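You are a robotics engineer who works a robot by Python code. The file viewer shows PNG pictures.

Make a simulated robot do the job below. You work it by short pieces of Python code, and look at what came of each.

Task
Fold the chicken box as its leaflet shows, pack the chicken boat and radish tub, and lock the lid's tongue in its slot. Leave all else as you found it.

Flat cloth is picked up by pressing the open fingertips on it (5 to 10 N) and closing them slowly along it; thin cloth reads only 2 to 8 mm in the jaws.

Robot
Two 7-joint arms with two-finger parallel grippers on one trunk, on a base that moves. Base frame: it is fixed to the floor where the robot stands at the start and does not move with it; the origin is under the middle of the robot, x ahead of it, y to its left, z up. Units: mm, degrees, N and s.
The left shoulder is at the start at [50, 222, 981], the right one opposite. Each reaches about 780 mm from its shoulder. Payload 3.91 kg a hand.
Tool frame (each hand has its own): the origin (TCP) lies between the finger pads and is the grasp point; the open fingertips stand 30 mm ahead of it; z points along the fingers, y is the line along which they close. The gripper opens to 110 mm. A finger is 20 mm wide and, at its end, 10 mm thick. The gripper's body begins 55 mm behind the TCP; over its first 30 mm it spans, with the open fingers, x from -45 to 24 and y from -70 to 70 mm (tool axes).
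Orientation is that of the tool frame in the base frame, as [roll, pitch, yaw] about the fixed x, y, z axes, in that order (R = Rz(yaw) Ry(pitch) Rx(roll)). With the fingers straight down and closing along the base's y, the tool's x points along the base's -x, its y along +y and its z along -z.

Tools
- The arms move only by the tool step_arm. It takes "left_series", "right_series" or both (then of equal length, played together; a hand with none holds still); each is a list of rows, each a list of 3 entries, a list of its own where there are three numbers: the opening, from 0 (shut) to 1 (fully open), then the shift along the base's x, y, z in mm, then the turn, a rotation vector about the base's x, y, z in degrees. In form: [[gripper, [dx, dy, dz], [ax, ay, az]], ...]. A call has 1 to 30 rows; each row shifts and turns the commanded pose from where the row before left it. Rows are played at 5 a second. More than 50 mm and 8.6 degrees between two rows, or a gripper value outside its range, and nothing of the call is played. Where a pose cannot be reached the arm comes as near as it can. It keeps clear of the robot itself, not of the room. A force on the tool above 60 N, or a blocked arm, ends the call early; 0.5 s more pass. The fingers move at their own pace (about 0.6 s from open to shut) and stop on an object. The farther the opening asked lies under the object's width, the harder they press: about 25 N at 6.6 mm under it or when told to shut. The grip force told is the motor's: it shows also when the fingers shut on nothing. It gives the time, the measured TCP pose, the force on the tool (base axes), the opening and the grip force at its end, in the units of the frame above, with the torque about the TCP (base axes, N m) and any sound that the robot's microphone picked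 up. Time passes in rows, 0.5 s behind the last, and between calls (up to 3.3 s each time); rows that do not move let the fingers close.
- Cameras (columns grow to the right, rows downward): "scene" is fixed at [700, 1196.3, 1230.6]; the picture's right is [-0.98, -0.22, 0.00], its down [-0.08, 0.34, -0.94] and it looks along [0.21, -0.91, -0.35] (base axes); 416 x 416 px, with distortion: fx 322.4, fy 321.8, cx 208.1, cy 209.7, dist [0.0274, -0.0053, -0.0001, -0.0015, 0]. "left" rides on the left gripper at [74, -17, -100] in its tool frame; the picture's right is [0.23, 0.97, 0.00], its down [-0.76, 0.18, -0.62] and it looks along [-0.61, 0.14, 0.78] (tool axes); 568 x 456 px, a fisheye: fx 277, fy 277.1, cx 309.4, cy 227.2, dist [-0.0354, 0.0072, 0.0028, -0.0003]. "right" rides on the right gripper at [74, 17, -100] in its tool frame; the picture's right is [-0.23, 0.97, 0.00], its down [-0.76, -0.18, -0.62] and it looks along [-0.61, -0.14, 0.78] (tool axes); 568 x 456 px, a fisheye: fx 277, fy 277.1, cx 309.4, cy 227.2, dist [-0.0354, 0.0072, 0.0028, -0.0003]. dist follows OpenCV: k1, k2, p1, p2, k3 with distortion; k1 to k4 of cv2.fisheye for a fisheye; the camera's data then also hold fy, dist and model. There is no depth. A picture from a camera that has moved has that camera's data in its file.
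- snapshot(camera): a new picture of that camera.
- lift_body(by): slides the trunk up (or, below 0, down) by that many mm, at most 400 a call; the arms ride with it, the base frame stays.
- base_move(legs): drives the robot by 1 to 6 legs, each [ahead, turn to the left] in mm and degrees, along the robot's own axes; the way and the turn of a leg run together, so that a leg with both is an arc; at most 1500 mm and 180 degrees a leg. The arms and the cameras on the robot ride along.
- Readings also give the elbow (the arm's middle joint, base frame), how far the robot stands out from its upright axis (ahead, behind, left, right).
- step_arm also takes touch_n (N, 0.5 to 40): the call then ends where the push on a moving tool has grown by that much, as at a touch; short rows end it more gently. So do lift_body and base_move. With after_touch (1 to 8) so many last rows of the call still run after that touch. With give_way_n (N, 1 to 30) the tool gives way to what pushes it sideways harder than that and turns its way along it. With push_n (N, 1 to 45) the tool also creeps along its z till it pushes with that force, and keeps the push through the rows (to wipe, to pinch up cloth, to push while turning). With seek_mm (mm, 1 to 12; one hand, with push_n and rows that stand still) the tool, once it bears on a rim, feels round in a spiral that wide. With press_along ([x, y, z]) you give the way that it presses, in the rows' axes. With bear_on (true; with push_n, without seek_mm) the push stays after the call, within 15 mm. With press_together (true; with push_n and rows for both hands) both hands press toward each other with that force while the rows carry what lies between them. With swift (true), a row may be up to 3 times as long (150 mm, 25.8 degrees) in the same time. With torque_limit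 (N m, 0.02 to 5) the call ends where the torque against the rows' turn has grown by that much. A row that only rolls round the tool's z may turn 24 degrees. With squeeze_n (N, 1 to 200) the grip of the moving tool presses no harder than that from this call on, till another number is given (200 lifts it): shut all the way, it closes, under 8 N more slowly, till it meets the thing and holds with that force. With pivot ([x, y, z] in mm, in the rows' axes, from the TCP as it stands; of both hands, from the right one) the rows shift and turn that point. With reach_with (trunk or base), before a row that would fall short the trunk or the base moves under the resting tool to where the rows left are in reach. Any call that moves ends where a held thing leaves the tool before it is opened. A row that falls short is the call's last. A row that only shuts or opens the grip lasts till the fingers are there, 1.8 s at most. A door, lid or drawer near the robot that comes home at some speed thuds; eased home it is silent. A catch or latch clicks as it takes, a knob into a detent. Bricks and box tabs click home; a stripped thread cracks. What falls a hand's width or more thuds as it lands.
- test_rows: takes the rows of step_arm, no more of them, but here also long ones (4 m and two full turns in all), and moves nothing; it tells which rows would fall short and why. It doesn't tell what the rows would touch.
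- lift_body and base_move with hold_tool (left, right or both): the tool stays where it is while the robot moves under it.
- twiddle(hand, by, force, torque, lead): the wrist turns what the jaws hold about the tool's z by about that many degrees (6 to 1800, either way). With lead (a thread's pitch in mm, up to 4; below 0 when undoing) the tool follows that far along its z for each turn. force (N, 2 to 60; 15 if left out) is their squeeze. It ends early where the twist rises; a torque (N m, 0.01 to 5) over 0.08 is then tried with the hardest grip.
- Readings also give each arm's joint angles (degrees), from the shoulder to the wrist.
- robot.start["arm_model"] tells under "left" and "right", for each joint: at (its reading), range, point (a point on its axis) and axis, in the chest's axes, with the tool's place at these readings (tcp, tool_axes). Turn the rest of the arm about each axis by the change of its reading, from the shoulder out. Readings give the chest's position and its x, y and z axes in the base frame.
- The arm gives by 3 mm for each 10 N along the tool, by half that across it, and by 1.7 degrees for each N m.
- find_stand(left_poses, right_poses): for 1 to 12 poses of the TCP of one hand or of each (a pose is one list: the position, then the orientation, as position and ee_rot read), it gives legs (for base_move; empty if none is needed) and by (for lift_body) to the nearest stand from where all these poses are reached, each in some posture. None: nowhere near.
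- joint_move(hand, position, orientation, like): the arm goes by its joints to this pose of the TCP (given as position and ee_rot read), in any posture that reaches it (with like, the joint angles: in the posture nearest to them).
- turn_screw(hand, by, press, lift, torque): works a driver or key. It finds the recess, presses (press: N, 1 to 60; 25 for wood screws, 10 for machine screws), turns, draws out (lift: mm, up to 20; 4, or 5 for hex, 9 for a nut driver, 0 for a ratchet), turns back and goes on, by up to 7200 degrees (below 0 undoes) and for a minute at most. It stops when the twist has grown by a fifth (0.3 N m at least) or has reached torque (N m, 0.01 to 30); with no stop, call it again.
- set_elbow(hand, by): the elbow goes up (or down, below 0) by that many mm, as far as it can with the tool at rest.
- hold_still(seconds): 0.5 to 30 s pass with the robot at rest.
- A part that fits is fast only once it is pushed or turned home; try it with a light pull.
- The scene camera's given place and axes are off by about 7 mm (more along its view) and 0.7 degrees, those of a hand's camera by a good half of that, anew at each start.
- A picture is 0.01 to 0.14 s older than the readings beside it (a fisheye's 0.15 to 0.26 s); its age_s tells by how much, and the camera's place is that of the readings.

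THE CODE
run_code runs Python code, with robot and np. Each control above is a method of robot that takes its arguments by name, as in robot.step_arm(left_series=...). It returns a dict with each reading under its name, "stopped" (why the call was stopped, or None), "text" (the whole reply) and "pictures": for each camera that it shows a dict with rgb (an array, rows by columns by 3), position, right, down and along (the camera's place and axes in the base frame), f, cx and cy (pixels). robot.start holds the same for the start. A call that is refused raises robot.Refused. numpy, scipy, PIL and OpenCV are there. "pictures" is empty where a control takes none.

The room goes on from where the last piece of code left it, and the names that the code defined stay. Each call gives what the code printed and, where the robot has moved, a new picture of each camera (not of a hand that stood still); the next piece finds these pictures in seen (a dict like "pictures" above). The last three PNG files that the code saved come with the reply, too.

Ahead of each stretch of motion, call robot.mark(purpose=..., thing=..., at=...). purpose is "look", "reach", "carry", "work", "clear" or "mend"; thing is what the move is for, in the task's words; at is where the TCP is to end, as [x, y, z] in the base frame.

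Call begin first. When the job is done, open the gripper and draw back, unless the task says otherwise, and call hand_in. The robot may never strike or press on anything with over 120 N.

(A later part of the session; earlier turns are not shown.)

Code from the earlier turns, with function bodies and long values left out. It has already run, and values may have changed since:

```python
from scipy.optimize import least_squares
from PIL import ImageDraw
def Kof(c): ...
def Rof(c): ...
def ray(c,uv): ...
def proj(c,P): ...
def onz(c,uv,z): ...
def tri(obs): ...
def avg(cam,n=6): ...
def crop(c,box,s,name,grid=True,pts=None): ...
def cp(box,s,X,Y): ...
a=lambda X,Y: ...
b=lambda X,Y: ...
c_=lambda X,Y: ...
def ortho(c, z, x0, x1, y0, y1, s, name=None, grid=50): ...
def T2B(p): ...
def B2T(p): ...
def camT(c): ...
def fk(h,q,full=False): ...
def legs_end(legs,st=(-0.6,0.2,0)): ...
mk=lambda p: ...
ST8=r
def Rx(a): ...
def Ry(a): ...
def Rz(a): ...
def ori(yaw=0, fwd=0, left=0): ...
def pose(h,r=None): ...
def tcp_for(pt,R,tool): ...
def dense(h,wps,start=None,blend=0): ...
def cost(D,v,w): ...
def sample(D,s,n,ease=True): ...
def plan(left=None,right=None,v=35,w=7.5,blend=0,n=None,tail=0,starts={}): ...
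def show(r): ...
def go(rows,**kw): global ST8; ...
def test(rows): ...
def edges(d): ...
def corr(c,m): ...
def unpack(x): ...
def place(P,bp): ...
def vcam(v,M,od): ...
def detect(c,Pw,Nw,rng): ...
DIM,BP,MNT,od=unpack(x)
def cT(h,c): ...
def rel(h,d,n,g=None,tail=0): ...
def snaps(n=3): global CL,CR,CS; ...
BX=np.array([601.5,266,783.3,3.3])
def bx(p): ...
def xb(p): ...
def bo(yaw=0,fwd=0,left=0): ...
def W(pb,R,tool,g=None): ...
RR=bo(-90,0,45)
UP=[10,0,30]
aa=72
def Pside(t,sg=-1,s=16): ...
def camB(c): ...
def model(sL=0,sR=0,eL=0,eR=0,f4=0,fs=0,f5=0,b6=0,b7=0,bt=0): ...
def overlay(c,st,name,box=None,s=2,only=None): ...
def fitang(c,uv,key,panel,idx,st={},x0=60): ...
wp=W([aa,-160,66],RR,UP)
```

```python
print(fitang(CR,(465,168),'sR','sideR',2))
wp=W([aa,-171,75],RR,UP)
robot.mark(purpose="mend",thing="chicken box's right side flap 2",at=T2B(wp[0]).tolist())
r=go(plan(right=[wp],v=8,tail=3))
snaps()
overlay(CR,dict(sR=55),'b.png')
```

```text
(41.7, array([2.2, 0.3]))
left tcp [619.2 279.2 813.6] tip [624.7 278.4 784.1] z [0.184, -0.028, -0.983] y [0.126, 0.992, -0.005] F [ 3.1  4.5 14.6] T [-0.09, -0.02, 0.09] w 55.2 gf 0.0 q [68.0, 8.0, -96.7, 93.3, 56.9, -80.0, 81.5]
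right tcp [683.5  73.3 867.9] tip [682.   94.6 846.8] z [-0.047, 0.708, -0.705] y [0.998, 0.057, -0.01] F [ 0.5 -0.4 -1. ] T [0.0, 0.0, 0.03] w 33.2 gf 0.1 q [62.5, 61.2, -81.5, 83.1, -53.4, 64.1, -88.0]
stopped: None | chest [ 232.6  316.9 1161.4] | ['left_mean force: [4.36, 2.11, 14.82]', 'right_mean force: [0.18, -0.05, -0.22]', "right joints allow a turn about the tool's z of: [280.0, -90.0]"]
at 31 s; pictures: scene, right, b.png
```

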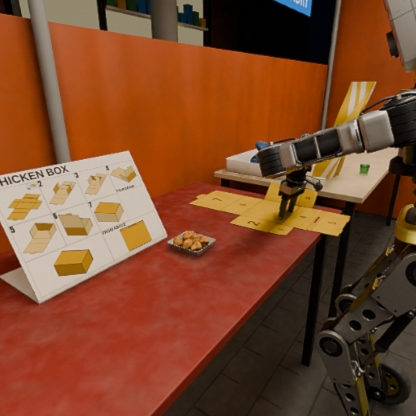

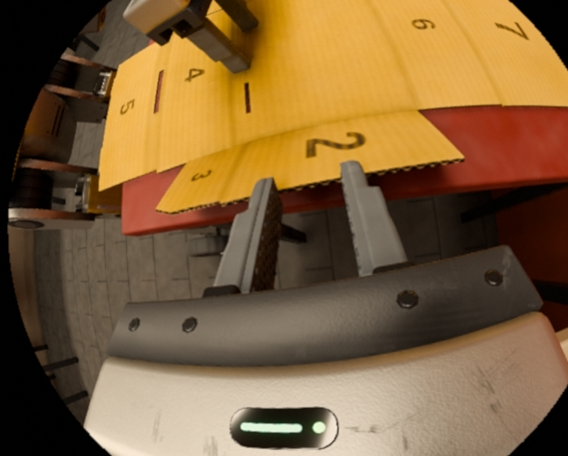

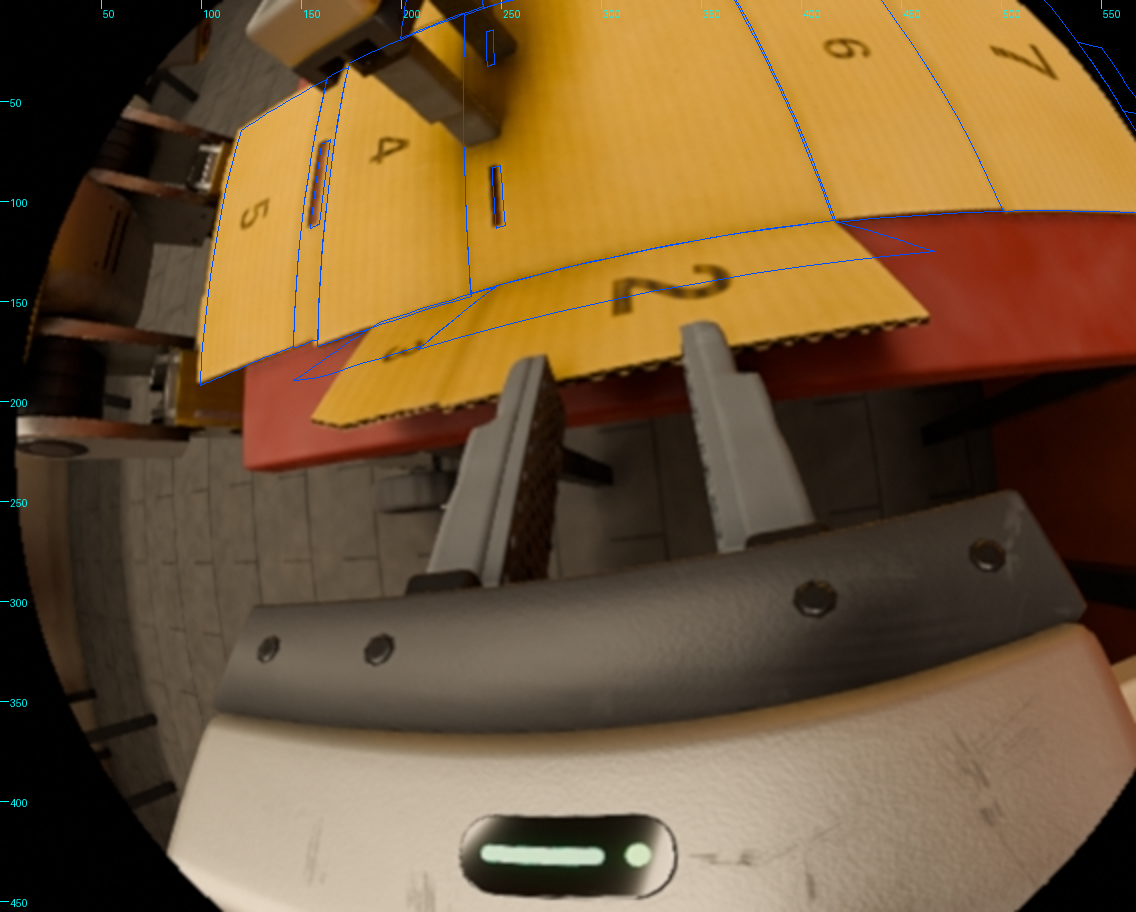

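```python
print(fitang(CR,(463.5,160),'sR','sideR',2))
TIP=[0,0,30]
RLh=bo(0,0)
p,R=pose('left')
pl=plan(left=[(p+[1,1,14],R),W([70,62,12],RLh,TIP,0.45),W([72,62,7],RLh,TIP,0.45)],
        right=[W([aa,-185,58],RR,UP),W([aa,-161,35],RR,UP)],v=16,blend=5)
robot.mark(purpose="reach",thing="chicken box",at=T2B(bx([72,62,30])).tolist())
r=go(pl)
r=go(rel('left',[0,0,-4],2,tail=2),push_n=15,press_along=[0,0,-1],bear_on=True)
snaps()
overlay(CR,dict(sR=42),'b.png')
overlay(CL,dict(sR=42),'a.png')
```

```text
(41.4, array([3.3, 0.3]))
left tcp [666.9 332.5 814.4] tip [666.7 332.6 784.4] z [-0.007, 0.001, -1.0] y [-0.051, 0.999, 0.002] F [-0.2 -0.2  0.9] T [-0.03, -0.03, -0.03] w 49.0 gf 0.1 q [68.0, 12.6, -90.3, 81.2, 69.8, -82.1, 72.0]
right tcp [685.4  80.9 833.6] tip [684.3 102.1 812.5] z [-0.037, 0.709, -0.705] y [0.998, 0.055, 0.002] F [0.7 0.2 0.2] T [0.01, -0.02, -0.01] w 33.2 gf 0.2 q [58.9, 57.9, -81.7, 79.5, -54.0, 61.0, -91.5]
stopped: None | chest [ 232.7  317.7 1162.5] | ["left joints allow a turn about the tool's z of: [240.0, -140.0]", "right joints allow a turn about the tool's z of: [290.0, -80.0]"]
left tcp [668.  331.4 812.5] tip [667.9 331.4 782.5] z [-0.003, -0.0, -1.0] y [-0.052, 0.999, -0.0] F [-3.6  2.9 14.3] T [-0.02, 0.04, -0.01] w 48.9 gf 0.1 q [67.8, 12.5, -90.1, 80.9, 69.5, -82.0, 71.8]
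right tcp [685.3  82.3 833.9] tip [684.2 103.6 812.8] z [-0.037, 0.709, -0.705] y [0.998, 0.056, 0.004] F [ 0.1  0.2 -0.2] T [0.0, -0.01, 0.02] w 33.2 gf 0.0 q [58.8, 58.1, -81.7, 79.7, -54.0, 60.9, -91.4]
stopped: None | chest [ 231.1  318.3 1161.7] | ['left_mean force: [-1.29, 3.75, 18.2]', 'right_mean force: [0.13, -0.05, 0.08]', "left joints allow a turn about the tool's z of: [240.0, -140.0]"]
at 34 s; pictures: scene, right, left, b.png, a.png
```

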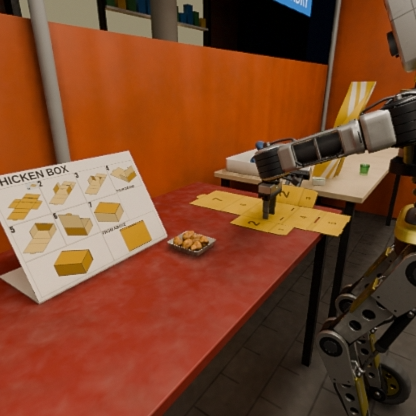

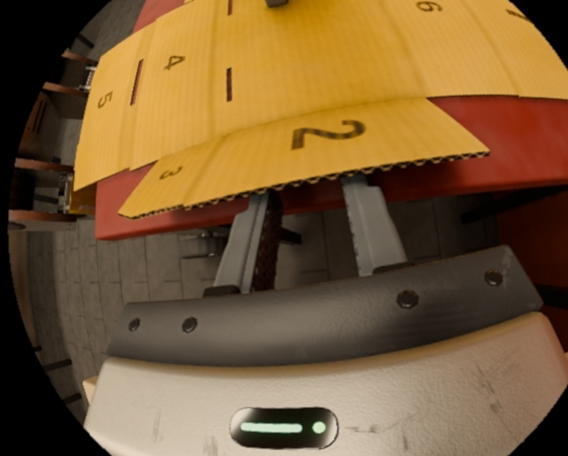

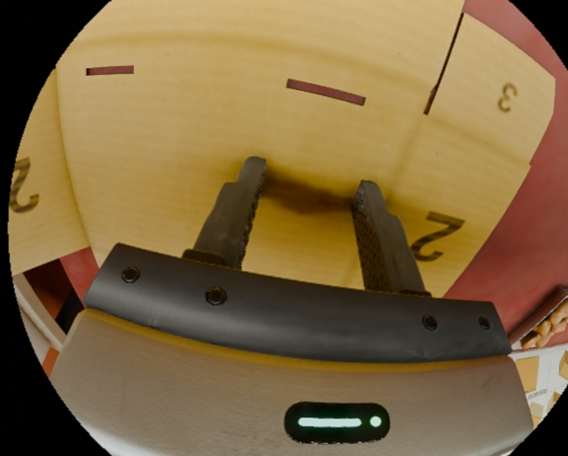

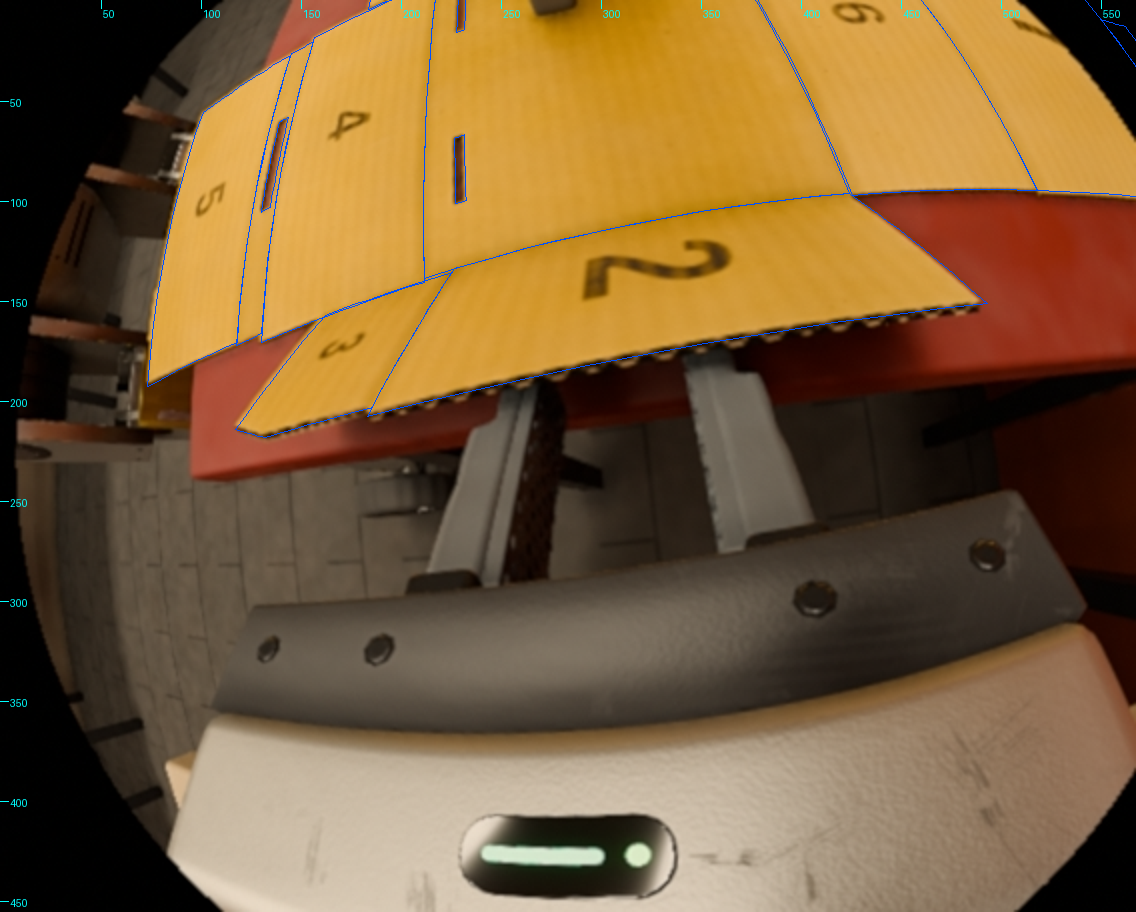

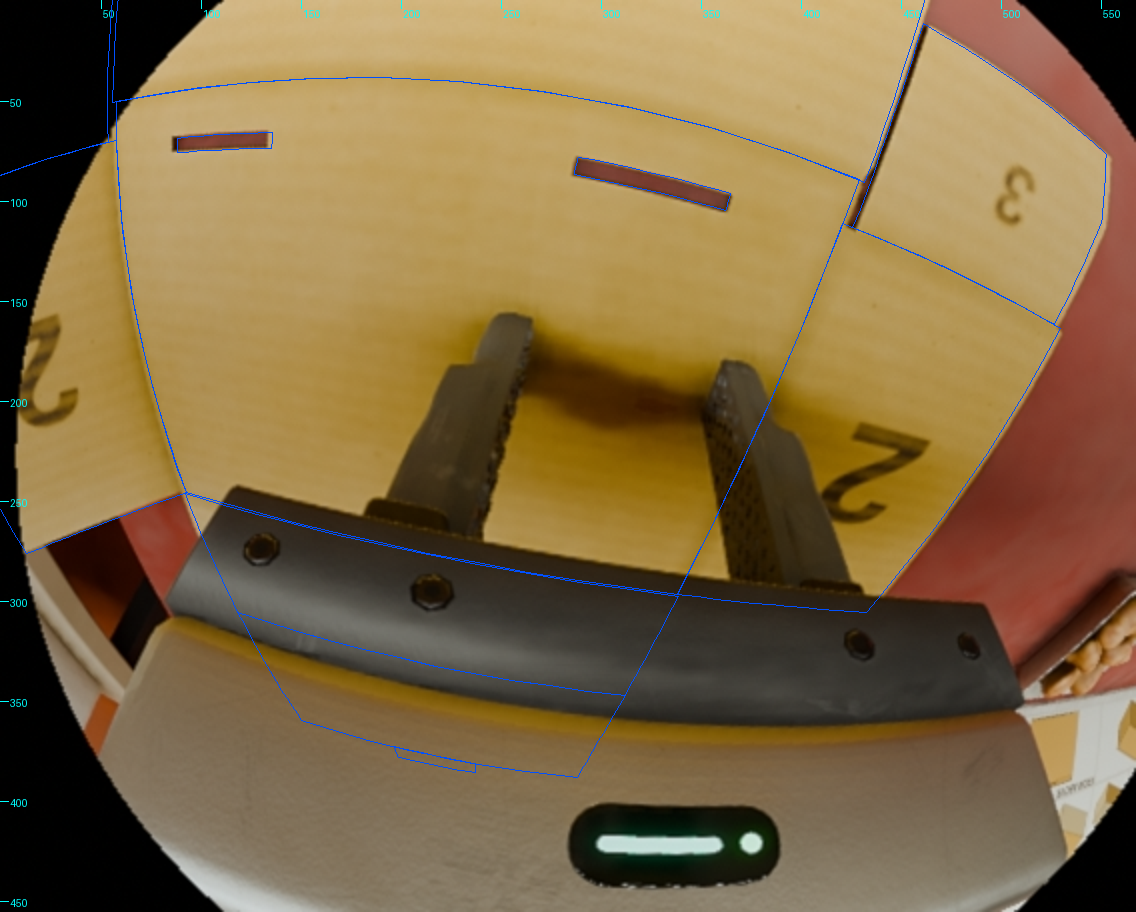

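```python
def cmdpose(h):
    p,R=pose(h); F=B2T(ST8.get(h+'_mean force',ST8[h+'_force']))
    if np.linalg.norm(F)<2.5: return p,R
    f=R.T@F; return p-R@(f*[.15,.15,.35]),R
_dense=dense
def dense(h,wps,start=None,blend=0): return _dense(h,wps,start or cmdpose(h),blend)
def Parc(t,rad=62,sg=-1):
    c,sn=np.cos(np.radians(t)),np.sin(np.radians(t))
    off=1+max(0,20*np.sin(np.radians(t-135)))
    return [aa,sg*(106.5+rad*c+off*sn),rad*sn-off*c]
wps=[W(Parc(t,62+max(0,t-120)*.3),RR,UP) for t in range(45,161,5)]
robot.mark(purpose="work",thing="chicken box's right side flap 2",at=T2B(wps[-1][0]).tolist())
r=go(plan(right=wps,v=16,tail=3))
snaps()
overlay(CR,dict(sR=160),'b.png')
overlay(CL,dict(sR=160),'a.png')
```

```text
left tcp [669.3 332.6 812.4] tip [669.1 332.7 782.4] z [-0.005, 0.001, -1.0] y [-0.051, 0.999, 0.002] F [-1.   3.8 14.1] T [0.01, 0.02, 0.03] w 48.2 gf 0.0 q [67.8, 12.6, -90.1, 80.9, 69.4, -82.0, 71.8]
right tcp [679.3 196.7 836.9] tip [678.2 217.7 815.4] z [-0.038, 0.697, -0.716] y [0.998, 0.06, 0.005] F [ 1.8 -9.   6.5] T [-0.16, 0.03, 0.06] w 32.6 gf 0.0 q [62.9, 48.7, -87.6, 89.3, -63.6, 49.0, -72.6]
stopped: None | chest [ 231.1  317.8 1161.3] | ['left_mean force: [0.34, 4.98, 15.35]', 'right_mean force: [-3.66, -13.03, 8.38]', "right joints allow a turn about the tool's z of: [290.0, -100.0]"]
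at 38 s; pictures: scene, right, b.png, a.png
```

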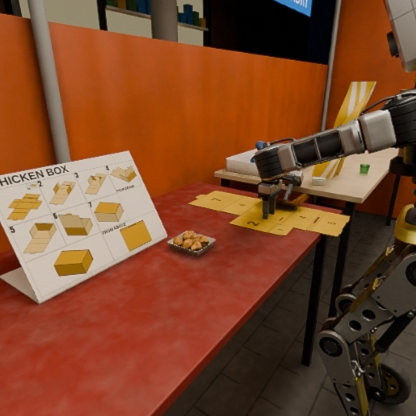

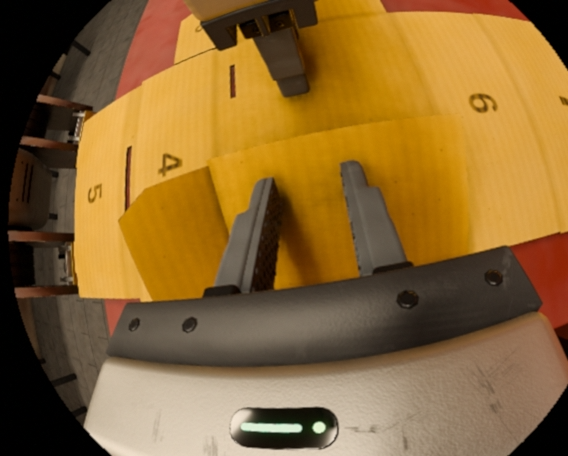

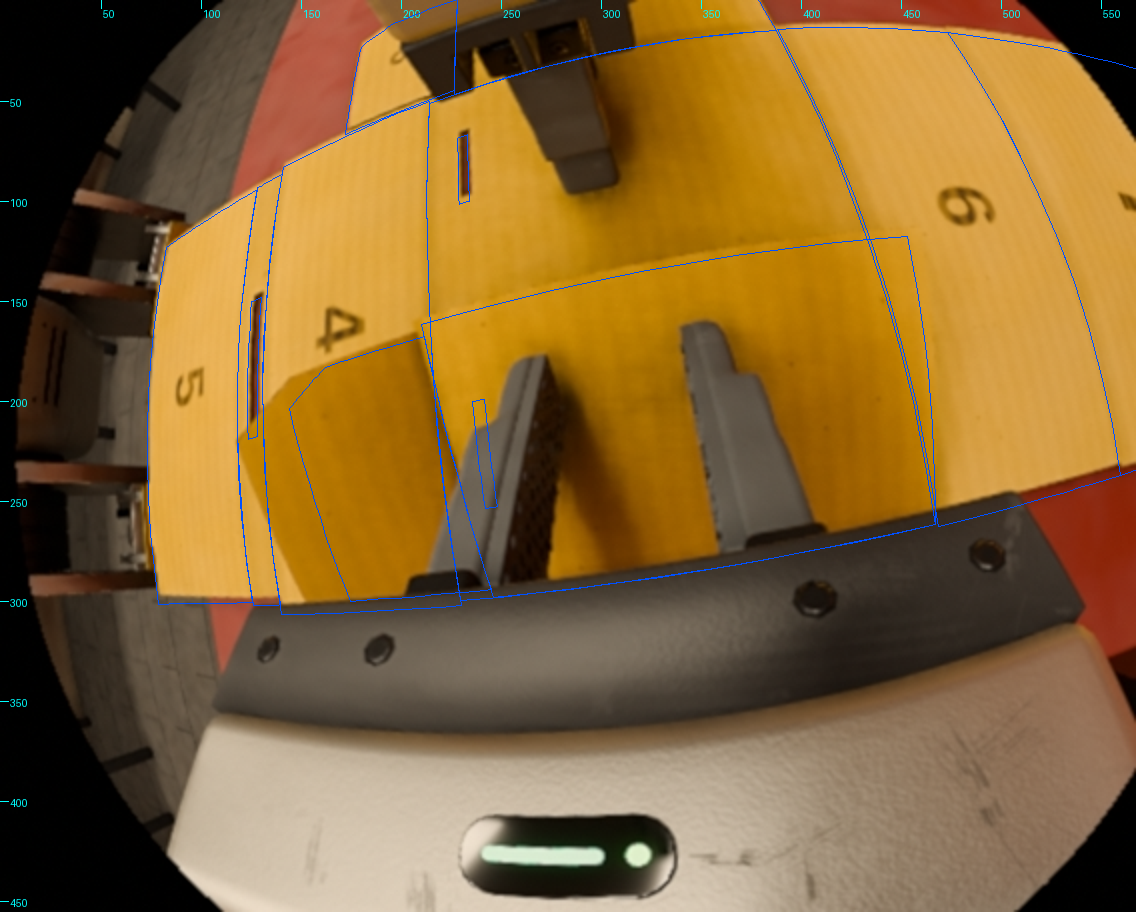

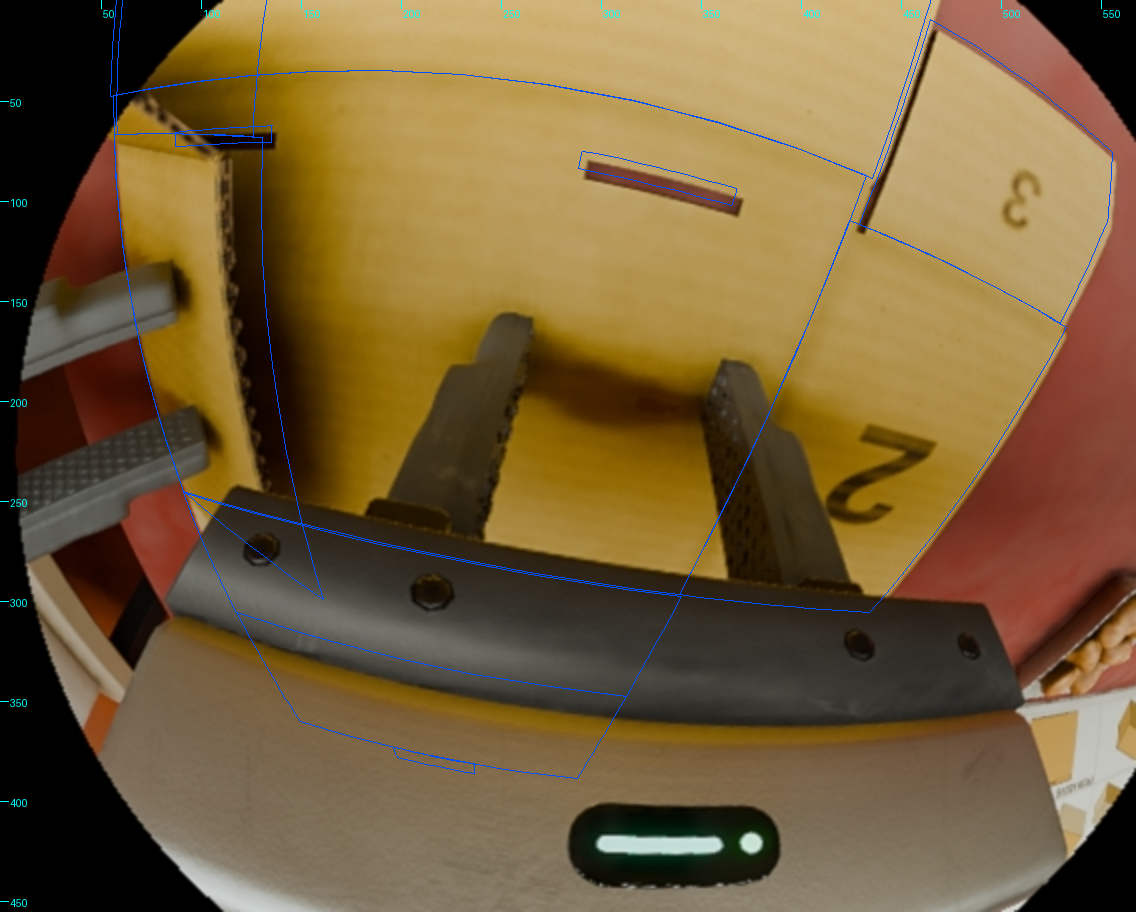

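```python
print(fitang(CR,(457,115),'sR','sideR',2,x0=155),fitang(CR,(208,159),'sR','sideR',3,x0=155))
wps=[W(Parc(t,70),RR,UP) for t in range(150,69,-5)]
robot.mark(purpose="clear",thing="chicken box's right side flap 2",at=T2B(wps[-1][0]).tolist())
r=go(plan(right=wps,v=14,tail=3))
snaps()
overlay(CR,dict(sR=70),'b.png')
overlay(CL,dict(sR=70),'a.png')
```

```text
(156.5, array([0.3, 1.8])) (158.2, array([0.5, 3.2]))
left tcp [669.3 332.5 812.4] tip [669.1 332.6 782.4] z [-0.005, 0.001, -1.0] y [-0.051, 0.999, 0.002] F [-1.7  3.2 13.1] T [0.01, 0.02, -0.01] w 48.3 gf 0.1 q [67.8, 12.5, -90.1, 80.9, 69.4, -82.0, 71.8]
right tcp [681.9 112.3 861.5] tip [680.6 133.7 840.5] z [-0.045, 0.714, -0.698] y [0.998, 0.06, -0.004] F [-0.3 -0.1 -0.2] T [-0.04, 0.03, 0.0] w 33.2 gf 0.0 q [63.4, 58.3, -84.2, 86.1, -54.7, 59.0, -84.3]
stopped: None | chest [ 231.3  318.3 1161.5] | ['left_mean force: [0.04, 3.96, 14.21]', 'right_mean force: [-0.24, -0.23, -0.17]', "right joints allow a turn about the tool's z of: [280.0, -90.0]"]
at 41 s; pictures: scene, right, b.png, a.png
```

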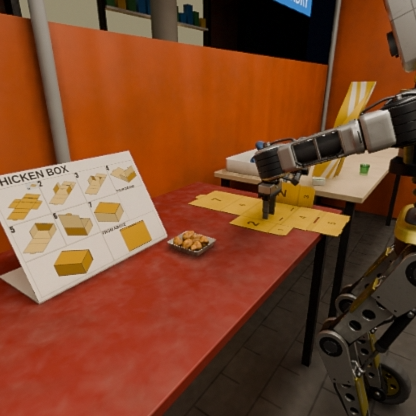

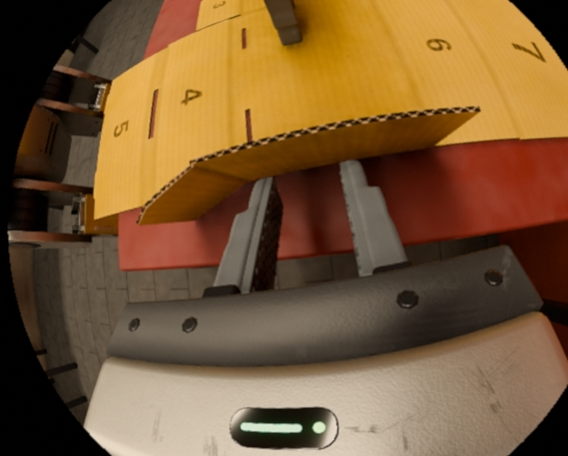

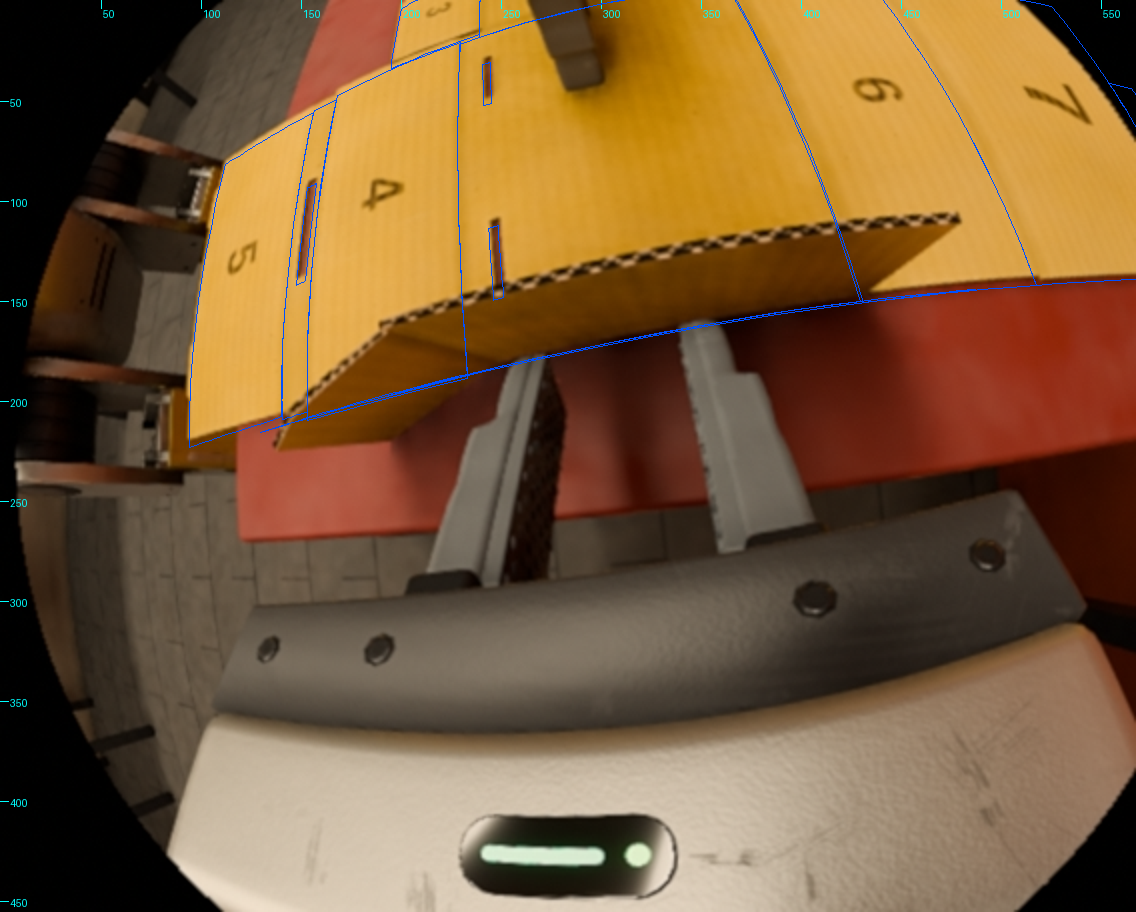

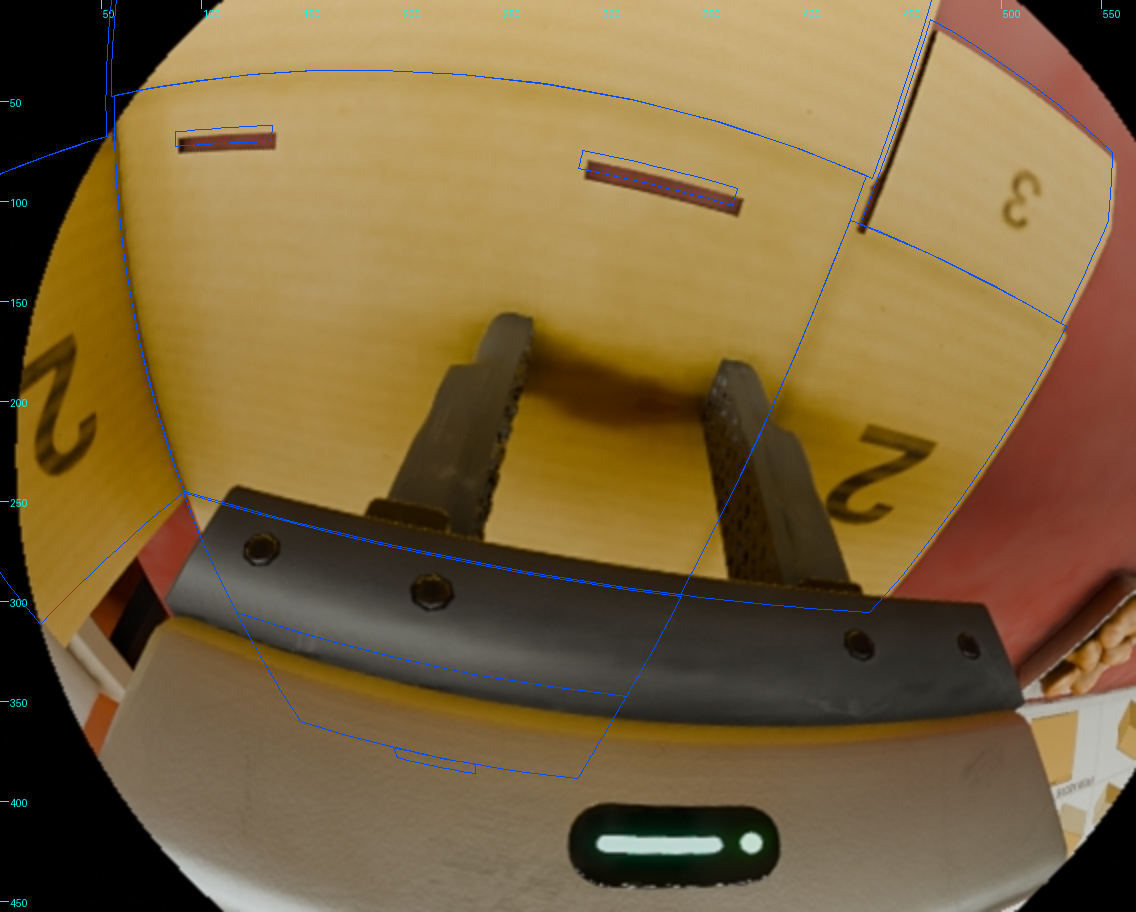

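```python
def fitpose(cams,use=None,rngs=(6,3),z=None):
    global BX
    P,N,I=edges(DIM)
    if use is not None:
        m=use(P,I); P,N,I=P[m],N[m],I[m]
    x=BX.copy(); x[2]=784.3; x0=x.copy()
    for rng in rngs:
        obs=[detect(c,place(P,x),N@Rz(x[3]).T,rng) for c in cams]
        def res(x):
            Pw=place(P,x); R=[]
            for c,o in zip(cams,obs):
                if not o: continue
                uv=proj(c,Pw[[k[0] for k in o]]); R.append(((uv-np.array([k[1] for k in o]))*np.array([k[2] for k in o])).sum(1)/.5)
            return np.r_[np.concatenate(R),(x-x0)/[10,10,.2,3]]
        s=least_squares(res,x,loss='soft_l1'); x=s.x
    print('fit',[len(o) for o in obs],x.round(2).tolist(),round(float(np.median(np.abs(s.fun))*.5),2))
    return x
notR=lambda P,I: ~((I<4)&(P[:,1]<0))
xl=fitpose([CL],notR); xr=fitpose([CR],notR); x=fitpose([CL,CR],notR)
BX=np.array([x[0],x[1],783.3,x[3]])
print(fitang(CR,(480,109),'sR','sideR',2,x0=90),fitang(CR,(190,162.5),'sR','sideR',3,x0=90))
print(fitang(CR,(138,222),'eR','earR',3,st=dict(sR=87),x0=-20))
overlay(CR,dict(sR=87,eR=-20),'b.png',(100,80,500,280),3)
```

```text
fit [34] [603.36, 267.95, 784.17, 3.22] 0.18
fit [61] [602.79, 268.94, 785.31, 3.41] 0.18
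fit [34, 61] [603.1, 268.47, 784.95, 3.25] 0.51
(80.0, array([ 0.9, -0.3])) (79.9, array([-1. ,  0.1]))
(-31.8, array([-0.2,  0.1]))
at 41 s; pictures: b.png
```

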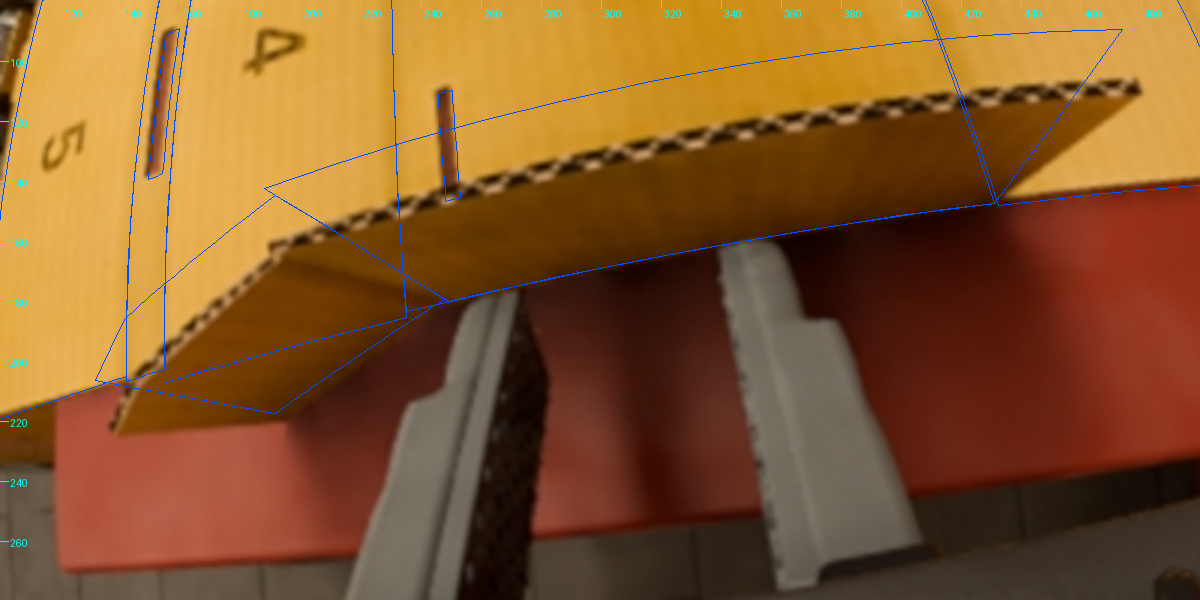

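```python
RH=bo(-179.9,0,0); RLp=bo(0,0,-2)
def Qt(w): return [0,w/2,30]
p,R=pose('left')
pl=plan(left=[(p+[0,0,14],R),W([72,203,16],RLp,Qt(110),1.0),W([72,202,4],RLp,Qt(110),1.0)],
        right=[W([aa,-150,100],RR,UP),W([100,-115,130],bo(-125,0,28),TIP,0.4),W([135,-35,110],bo(-170,0,4),TIP,0.45),W([135,-30,70],RH,TIP),W([135,-30,3],RH,TIP)],v=30,w=8,blend=14)
test(pl)
robot.mark(purpose="reach",thing="chicken box's left side flap 2",at=T2B(W([72,202,4],RLp,Qt(110))[0]).tolist())
r=go(pl)
r=go(rel('right',[0,0,-6],2,tail=2),push_n=18,press_along=[0,0,-1],bear_on=True)
snaps()
x=fitpose([CL],notR)
overlay(CL,dict(sR=80,eR=-21),'a.png')
```

```text
{'left_series': 18, 'right_series': 18} every row is in reach
left tcp [664.9 420.5 816.7] tip [664.8 419.4 786.7] z [-0.003, -0.035, -0.999] y [-0.052, 0.998, -0.035] F [ 0.6 -0.7 -0.7] T [0.0, 0.0, -0.01] w 109.8 gf 0.0 q [67.2, 29.4, -89.0, 92.8, 70.5, -79.2, 66.7]
right tcp [738.1 246.9 817.3] tip [738.  246.9 787.3] z [-0.004, 0.002, -1.0] y [0.058, -0.998, -0.002] F [-0.3  0.6  0.2] T [-0.03, 0.02, 0.02] w 50.0 gf 0.1 q [81.9, 16.2, -108.7, 69.9, -90.1, 67.8, 52.7]
stopped: None | chest [ 232.   316.6 1162.2] | ["left joints allow a turn about the tool's z of: [240.0, -110.0]", "right joints allow a turn about the tool's z of: [120.0, -220.0]"]
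left tcp [663.7 420.6 816.5] tip [663.6 419.5 786.5] z [-0.002, -0.035, -0.999] y [-0.052, 0.998, -0.035] F [-0.  -0.7  0.5] T [0.01, -0.01, -0.05] w 109.8 gf 0.0 q [67.1, 29.3, -89.0, 92.8, 70.5, -79.2, 66.7]
right tcp [737.8 246.5 812.9] tip [737.7 246.6 782.9] z [-0.004, 0.002, -1.0] y [0.058, -0.998, -0.002] F [-5.  -3.1 17.6] T [-0.08, 0.13, -0.03] w 50.0 gf 0.1 q [81.3, 15.8, -108.6, 68.9, -90.2, 67.7, 52.2]
stopped: None | chest [ 230.3  318.7 1163. ] | ['left_mean force: [0.23, -0.2, -0.3]', 'right_mean force: [-6.93, -1.8, 21.47]', "right joints allow a turn about the tool's z of: [120.0, -220.0]"]
fit [20] [603.01, 267.94, 785.54, 3.02] 0.15
at 47 s; pictures: scene, right, left, a.png
```

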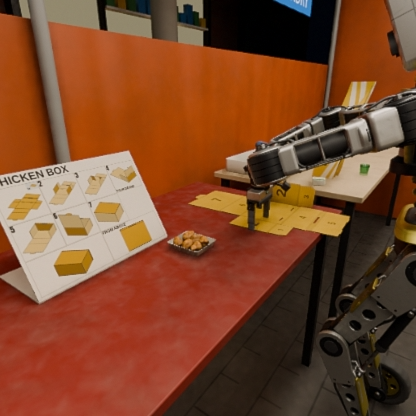

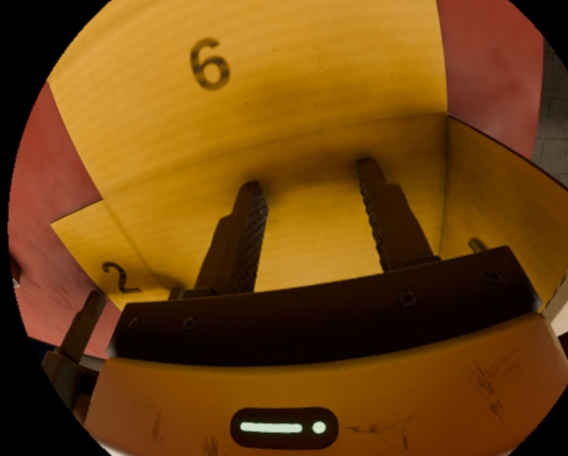

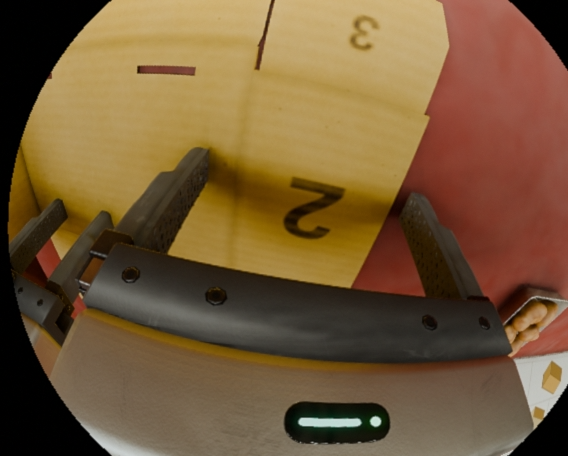

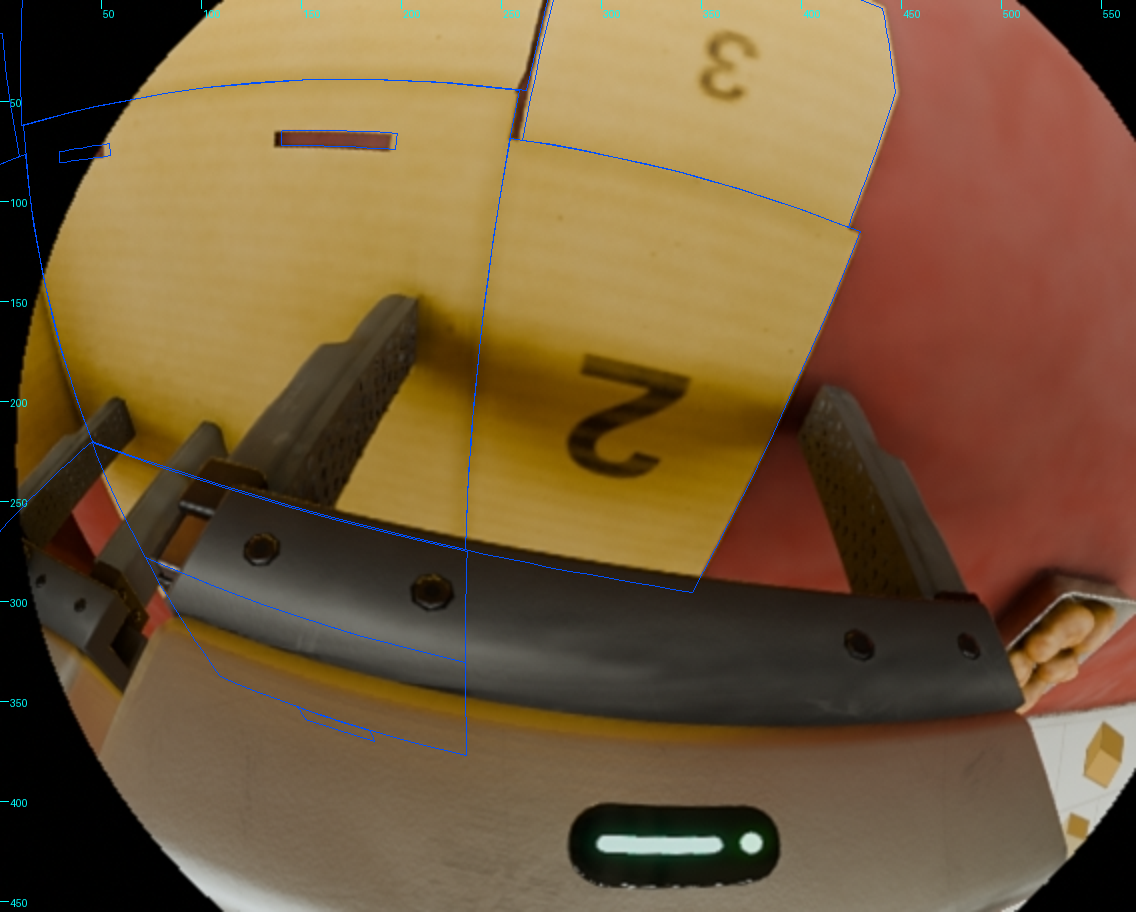

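```python
def rowb(g,d,rv=(0,0,0)): return [g,T2B(Rz(BX[3])@np.array(d,float)).tolist(),T2B(Rz(BX[3])@np.array(rv,float)).tolist()]
def ptb(h,tool):
    p,R=pose(h); return xb(p+R@np.array(tool,float))
def Fb(h): return B2T(ST8.get(h+'_mean force',ST8[h+'_force']))@Rz(BX[3])
print(ptb('left',Qt(110)))
robot.mark(purpose="reach",thing="chicken box's left side flap 2",at=T2B(W([72,195,-2],RLp,Qt(110))[0]).tolist())
rows=[rowb(1,[0,0,-2]),rowb(1,[0,-.5,-2]),rowb(1,[0,-1,0])]+[rowb(1,[0,-1.75,0])]*4+[rowb(1,[0,0,0])]*3
r=go(dict(left_series=rows),push_n=2.5,press_along=[0,0,-1])
print(ptb('left',Qt(110)),Fb('left'),Fb('right'))
```

```text
[ 69.2 202.4   1.3]
left tcp [664.9 414.7 811.2] tip [664.8 414.  781.2] z [-0.002, -0.023, -1.0] y [-0.054, 0.998, -0.023] F [-0.6  3.8  3.5] T [0.26, -0.02, 0.02] w 109.9 gf 0.0 q [66.7, 27.7, -89.3, 91.3, 69.8, -79.3, 67.3]
right tcp [738.  246.6 812.9] tip [738.  246.6 782.9] z [-0.002, 0.002, -1.0] y [0.058, -0.998, -0.002] F [-2.8 -2.7 17.5] T [-0.04, 0.09, 0.03] w 50.0 gf 0.1 q [81.3, 15.8, -108.7, 68.9, -90.3, 67.6, 52.2]
stopped: None | chest [ 230.2  318.9 1163.1] | ['left_mean force: [1.21, 3.64, 1.92]', 'right_mean force: [-5.19, -1.97, 17.17]', "left joints allow a turn about the tool's z of: [240.0, -110.0]"]
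[ 70.  196.8  -3.3] [-0.1  3.8  1.9] [-4.3 -3.6 17.2]
at 49 s; pictures: scene, left
```

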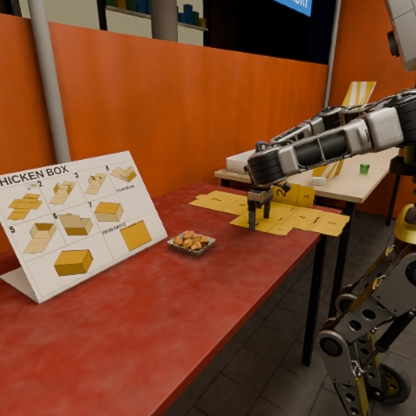

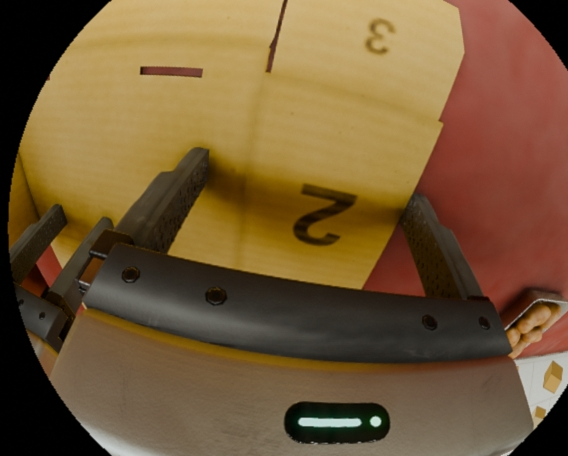

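```python
pts=[np.array([0,0,0.]),np.array([0,-1.5,0.3])]
for t in (4,11,19,27,34):
    c,s_=np.cos(np.radians(t)),np.sin(np.radians(t)); rad=90-3.5
    pts.append(np.array([0,rad*c-88,rad*s_+0.7]))
rows=[rowb(1,pts[i+1]-pts[i]) for i in range(len(pts)-1)]
robot.mark(purpose="work",thing="chicken box's left side flap 2",at=T2B(W([72,180,48],RLp,Qt(110))[0]).tolist())
r=go(dict(left_series=rows))
print(ptb('left',Qt(110)),Fb('left'),Fb('right'))
snaps()
overlay(CL,dict(sR=80,eR=-21,sL=34),'a.png')
```

```text
left tcp [666.6 398.5 859.5] tip [666.5 398.  829.5] z [-0.004, -0.019, -1.0] y [-0.056, 0.998, -0.019] F [-1.6  9.1  2.8] T [0.45, 0.07, 0.09] w 109.9 gf 0.3 q [70.8, 26.2, -86.2, 93.8, 73.3, -85.6, 69.9]
right tcp [738.4 246.3 812.9] tip [738.4 246.3 782.9] z [-0.002, -0.0, -1.0] y [0.059, -0.998, 0.0] F [-3.4 -5.4 16.4] T [0.04, 0.14, 0.09] w 50.0 gf 0.1 q [81.3, 15.9, -108.7, 68.9, -90.3, 67.6, 52.0]
stopped: None | chest [ 230.3  319.2 1163.1] | ["left joints allow a turn about the tool's z of: [240.0, -120.0]"]
[ 70.7 180.7  45.2] [-1.1  9.2  2.8] [-3.7 -5.2 16.4]
at 51 s; pictures: scene, left, a.png
```

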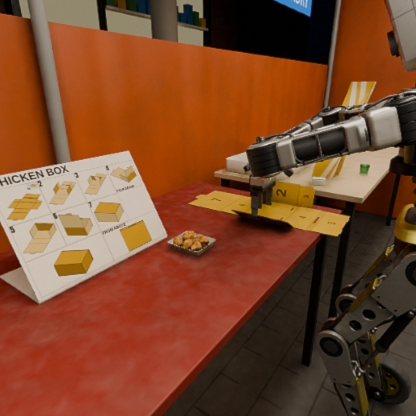

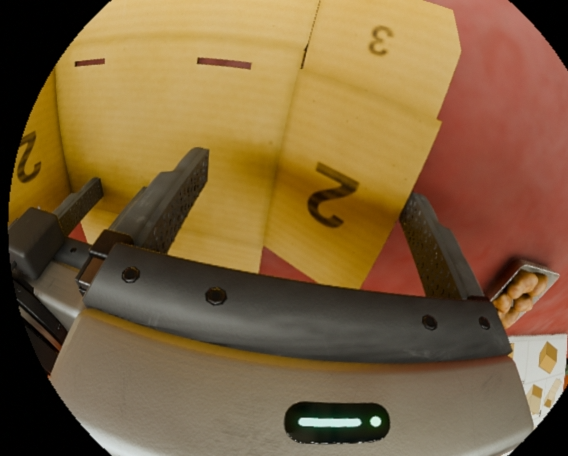

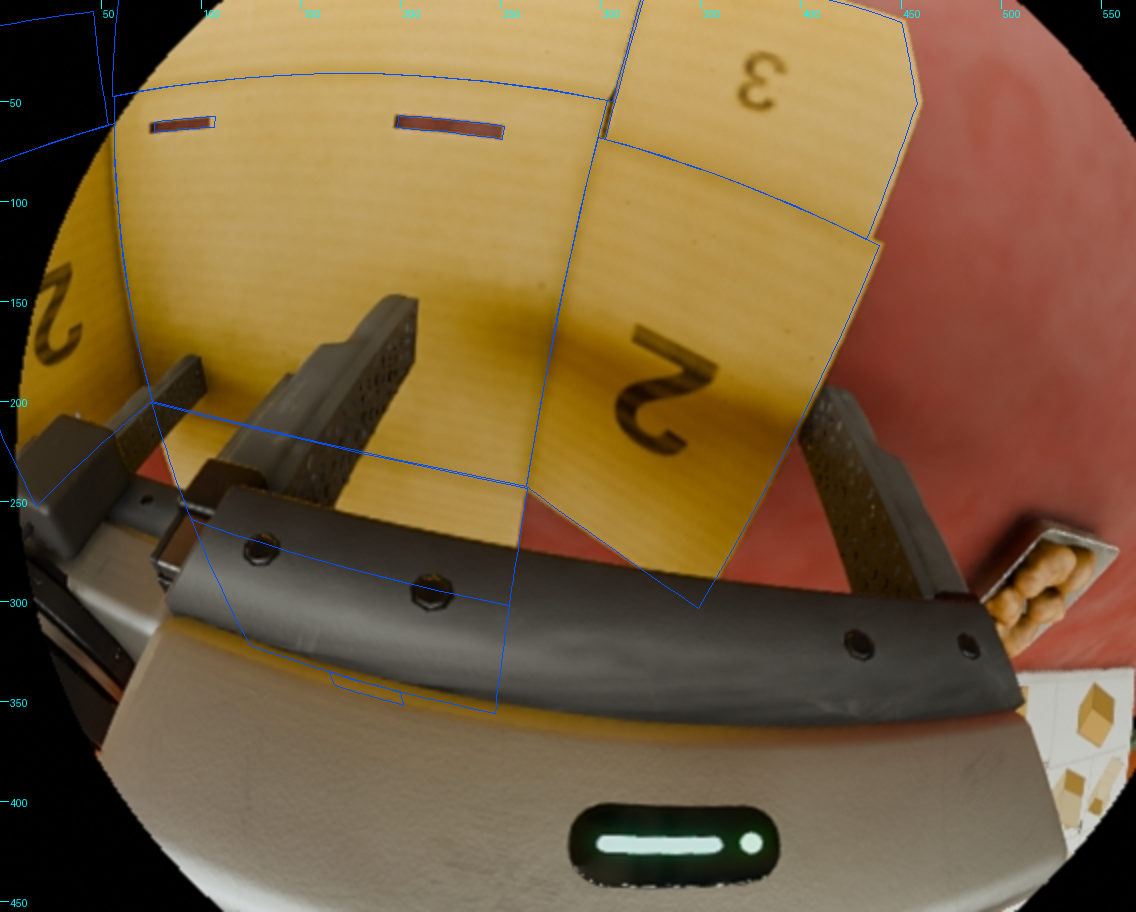

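```python
crop(CL,(360,150,470,260),9,'a.png')
crop(CR,(0,130,170,340),5,'b.png')
crop(CS,(225,185,305,245),12,'c.png')
```

```text
at 51 s; pictures: a.png, b.png, c.png
```

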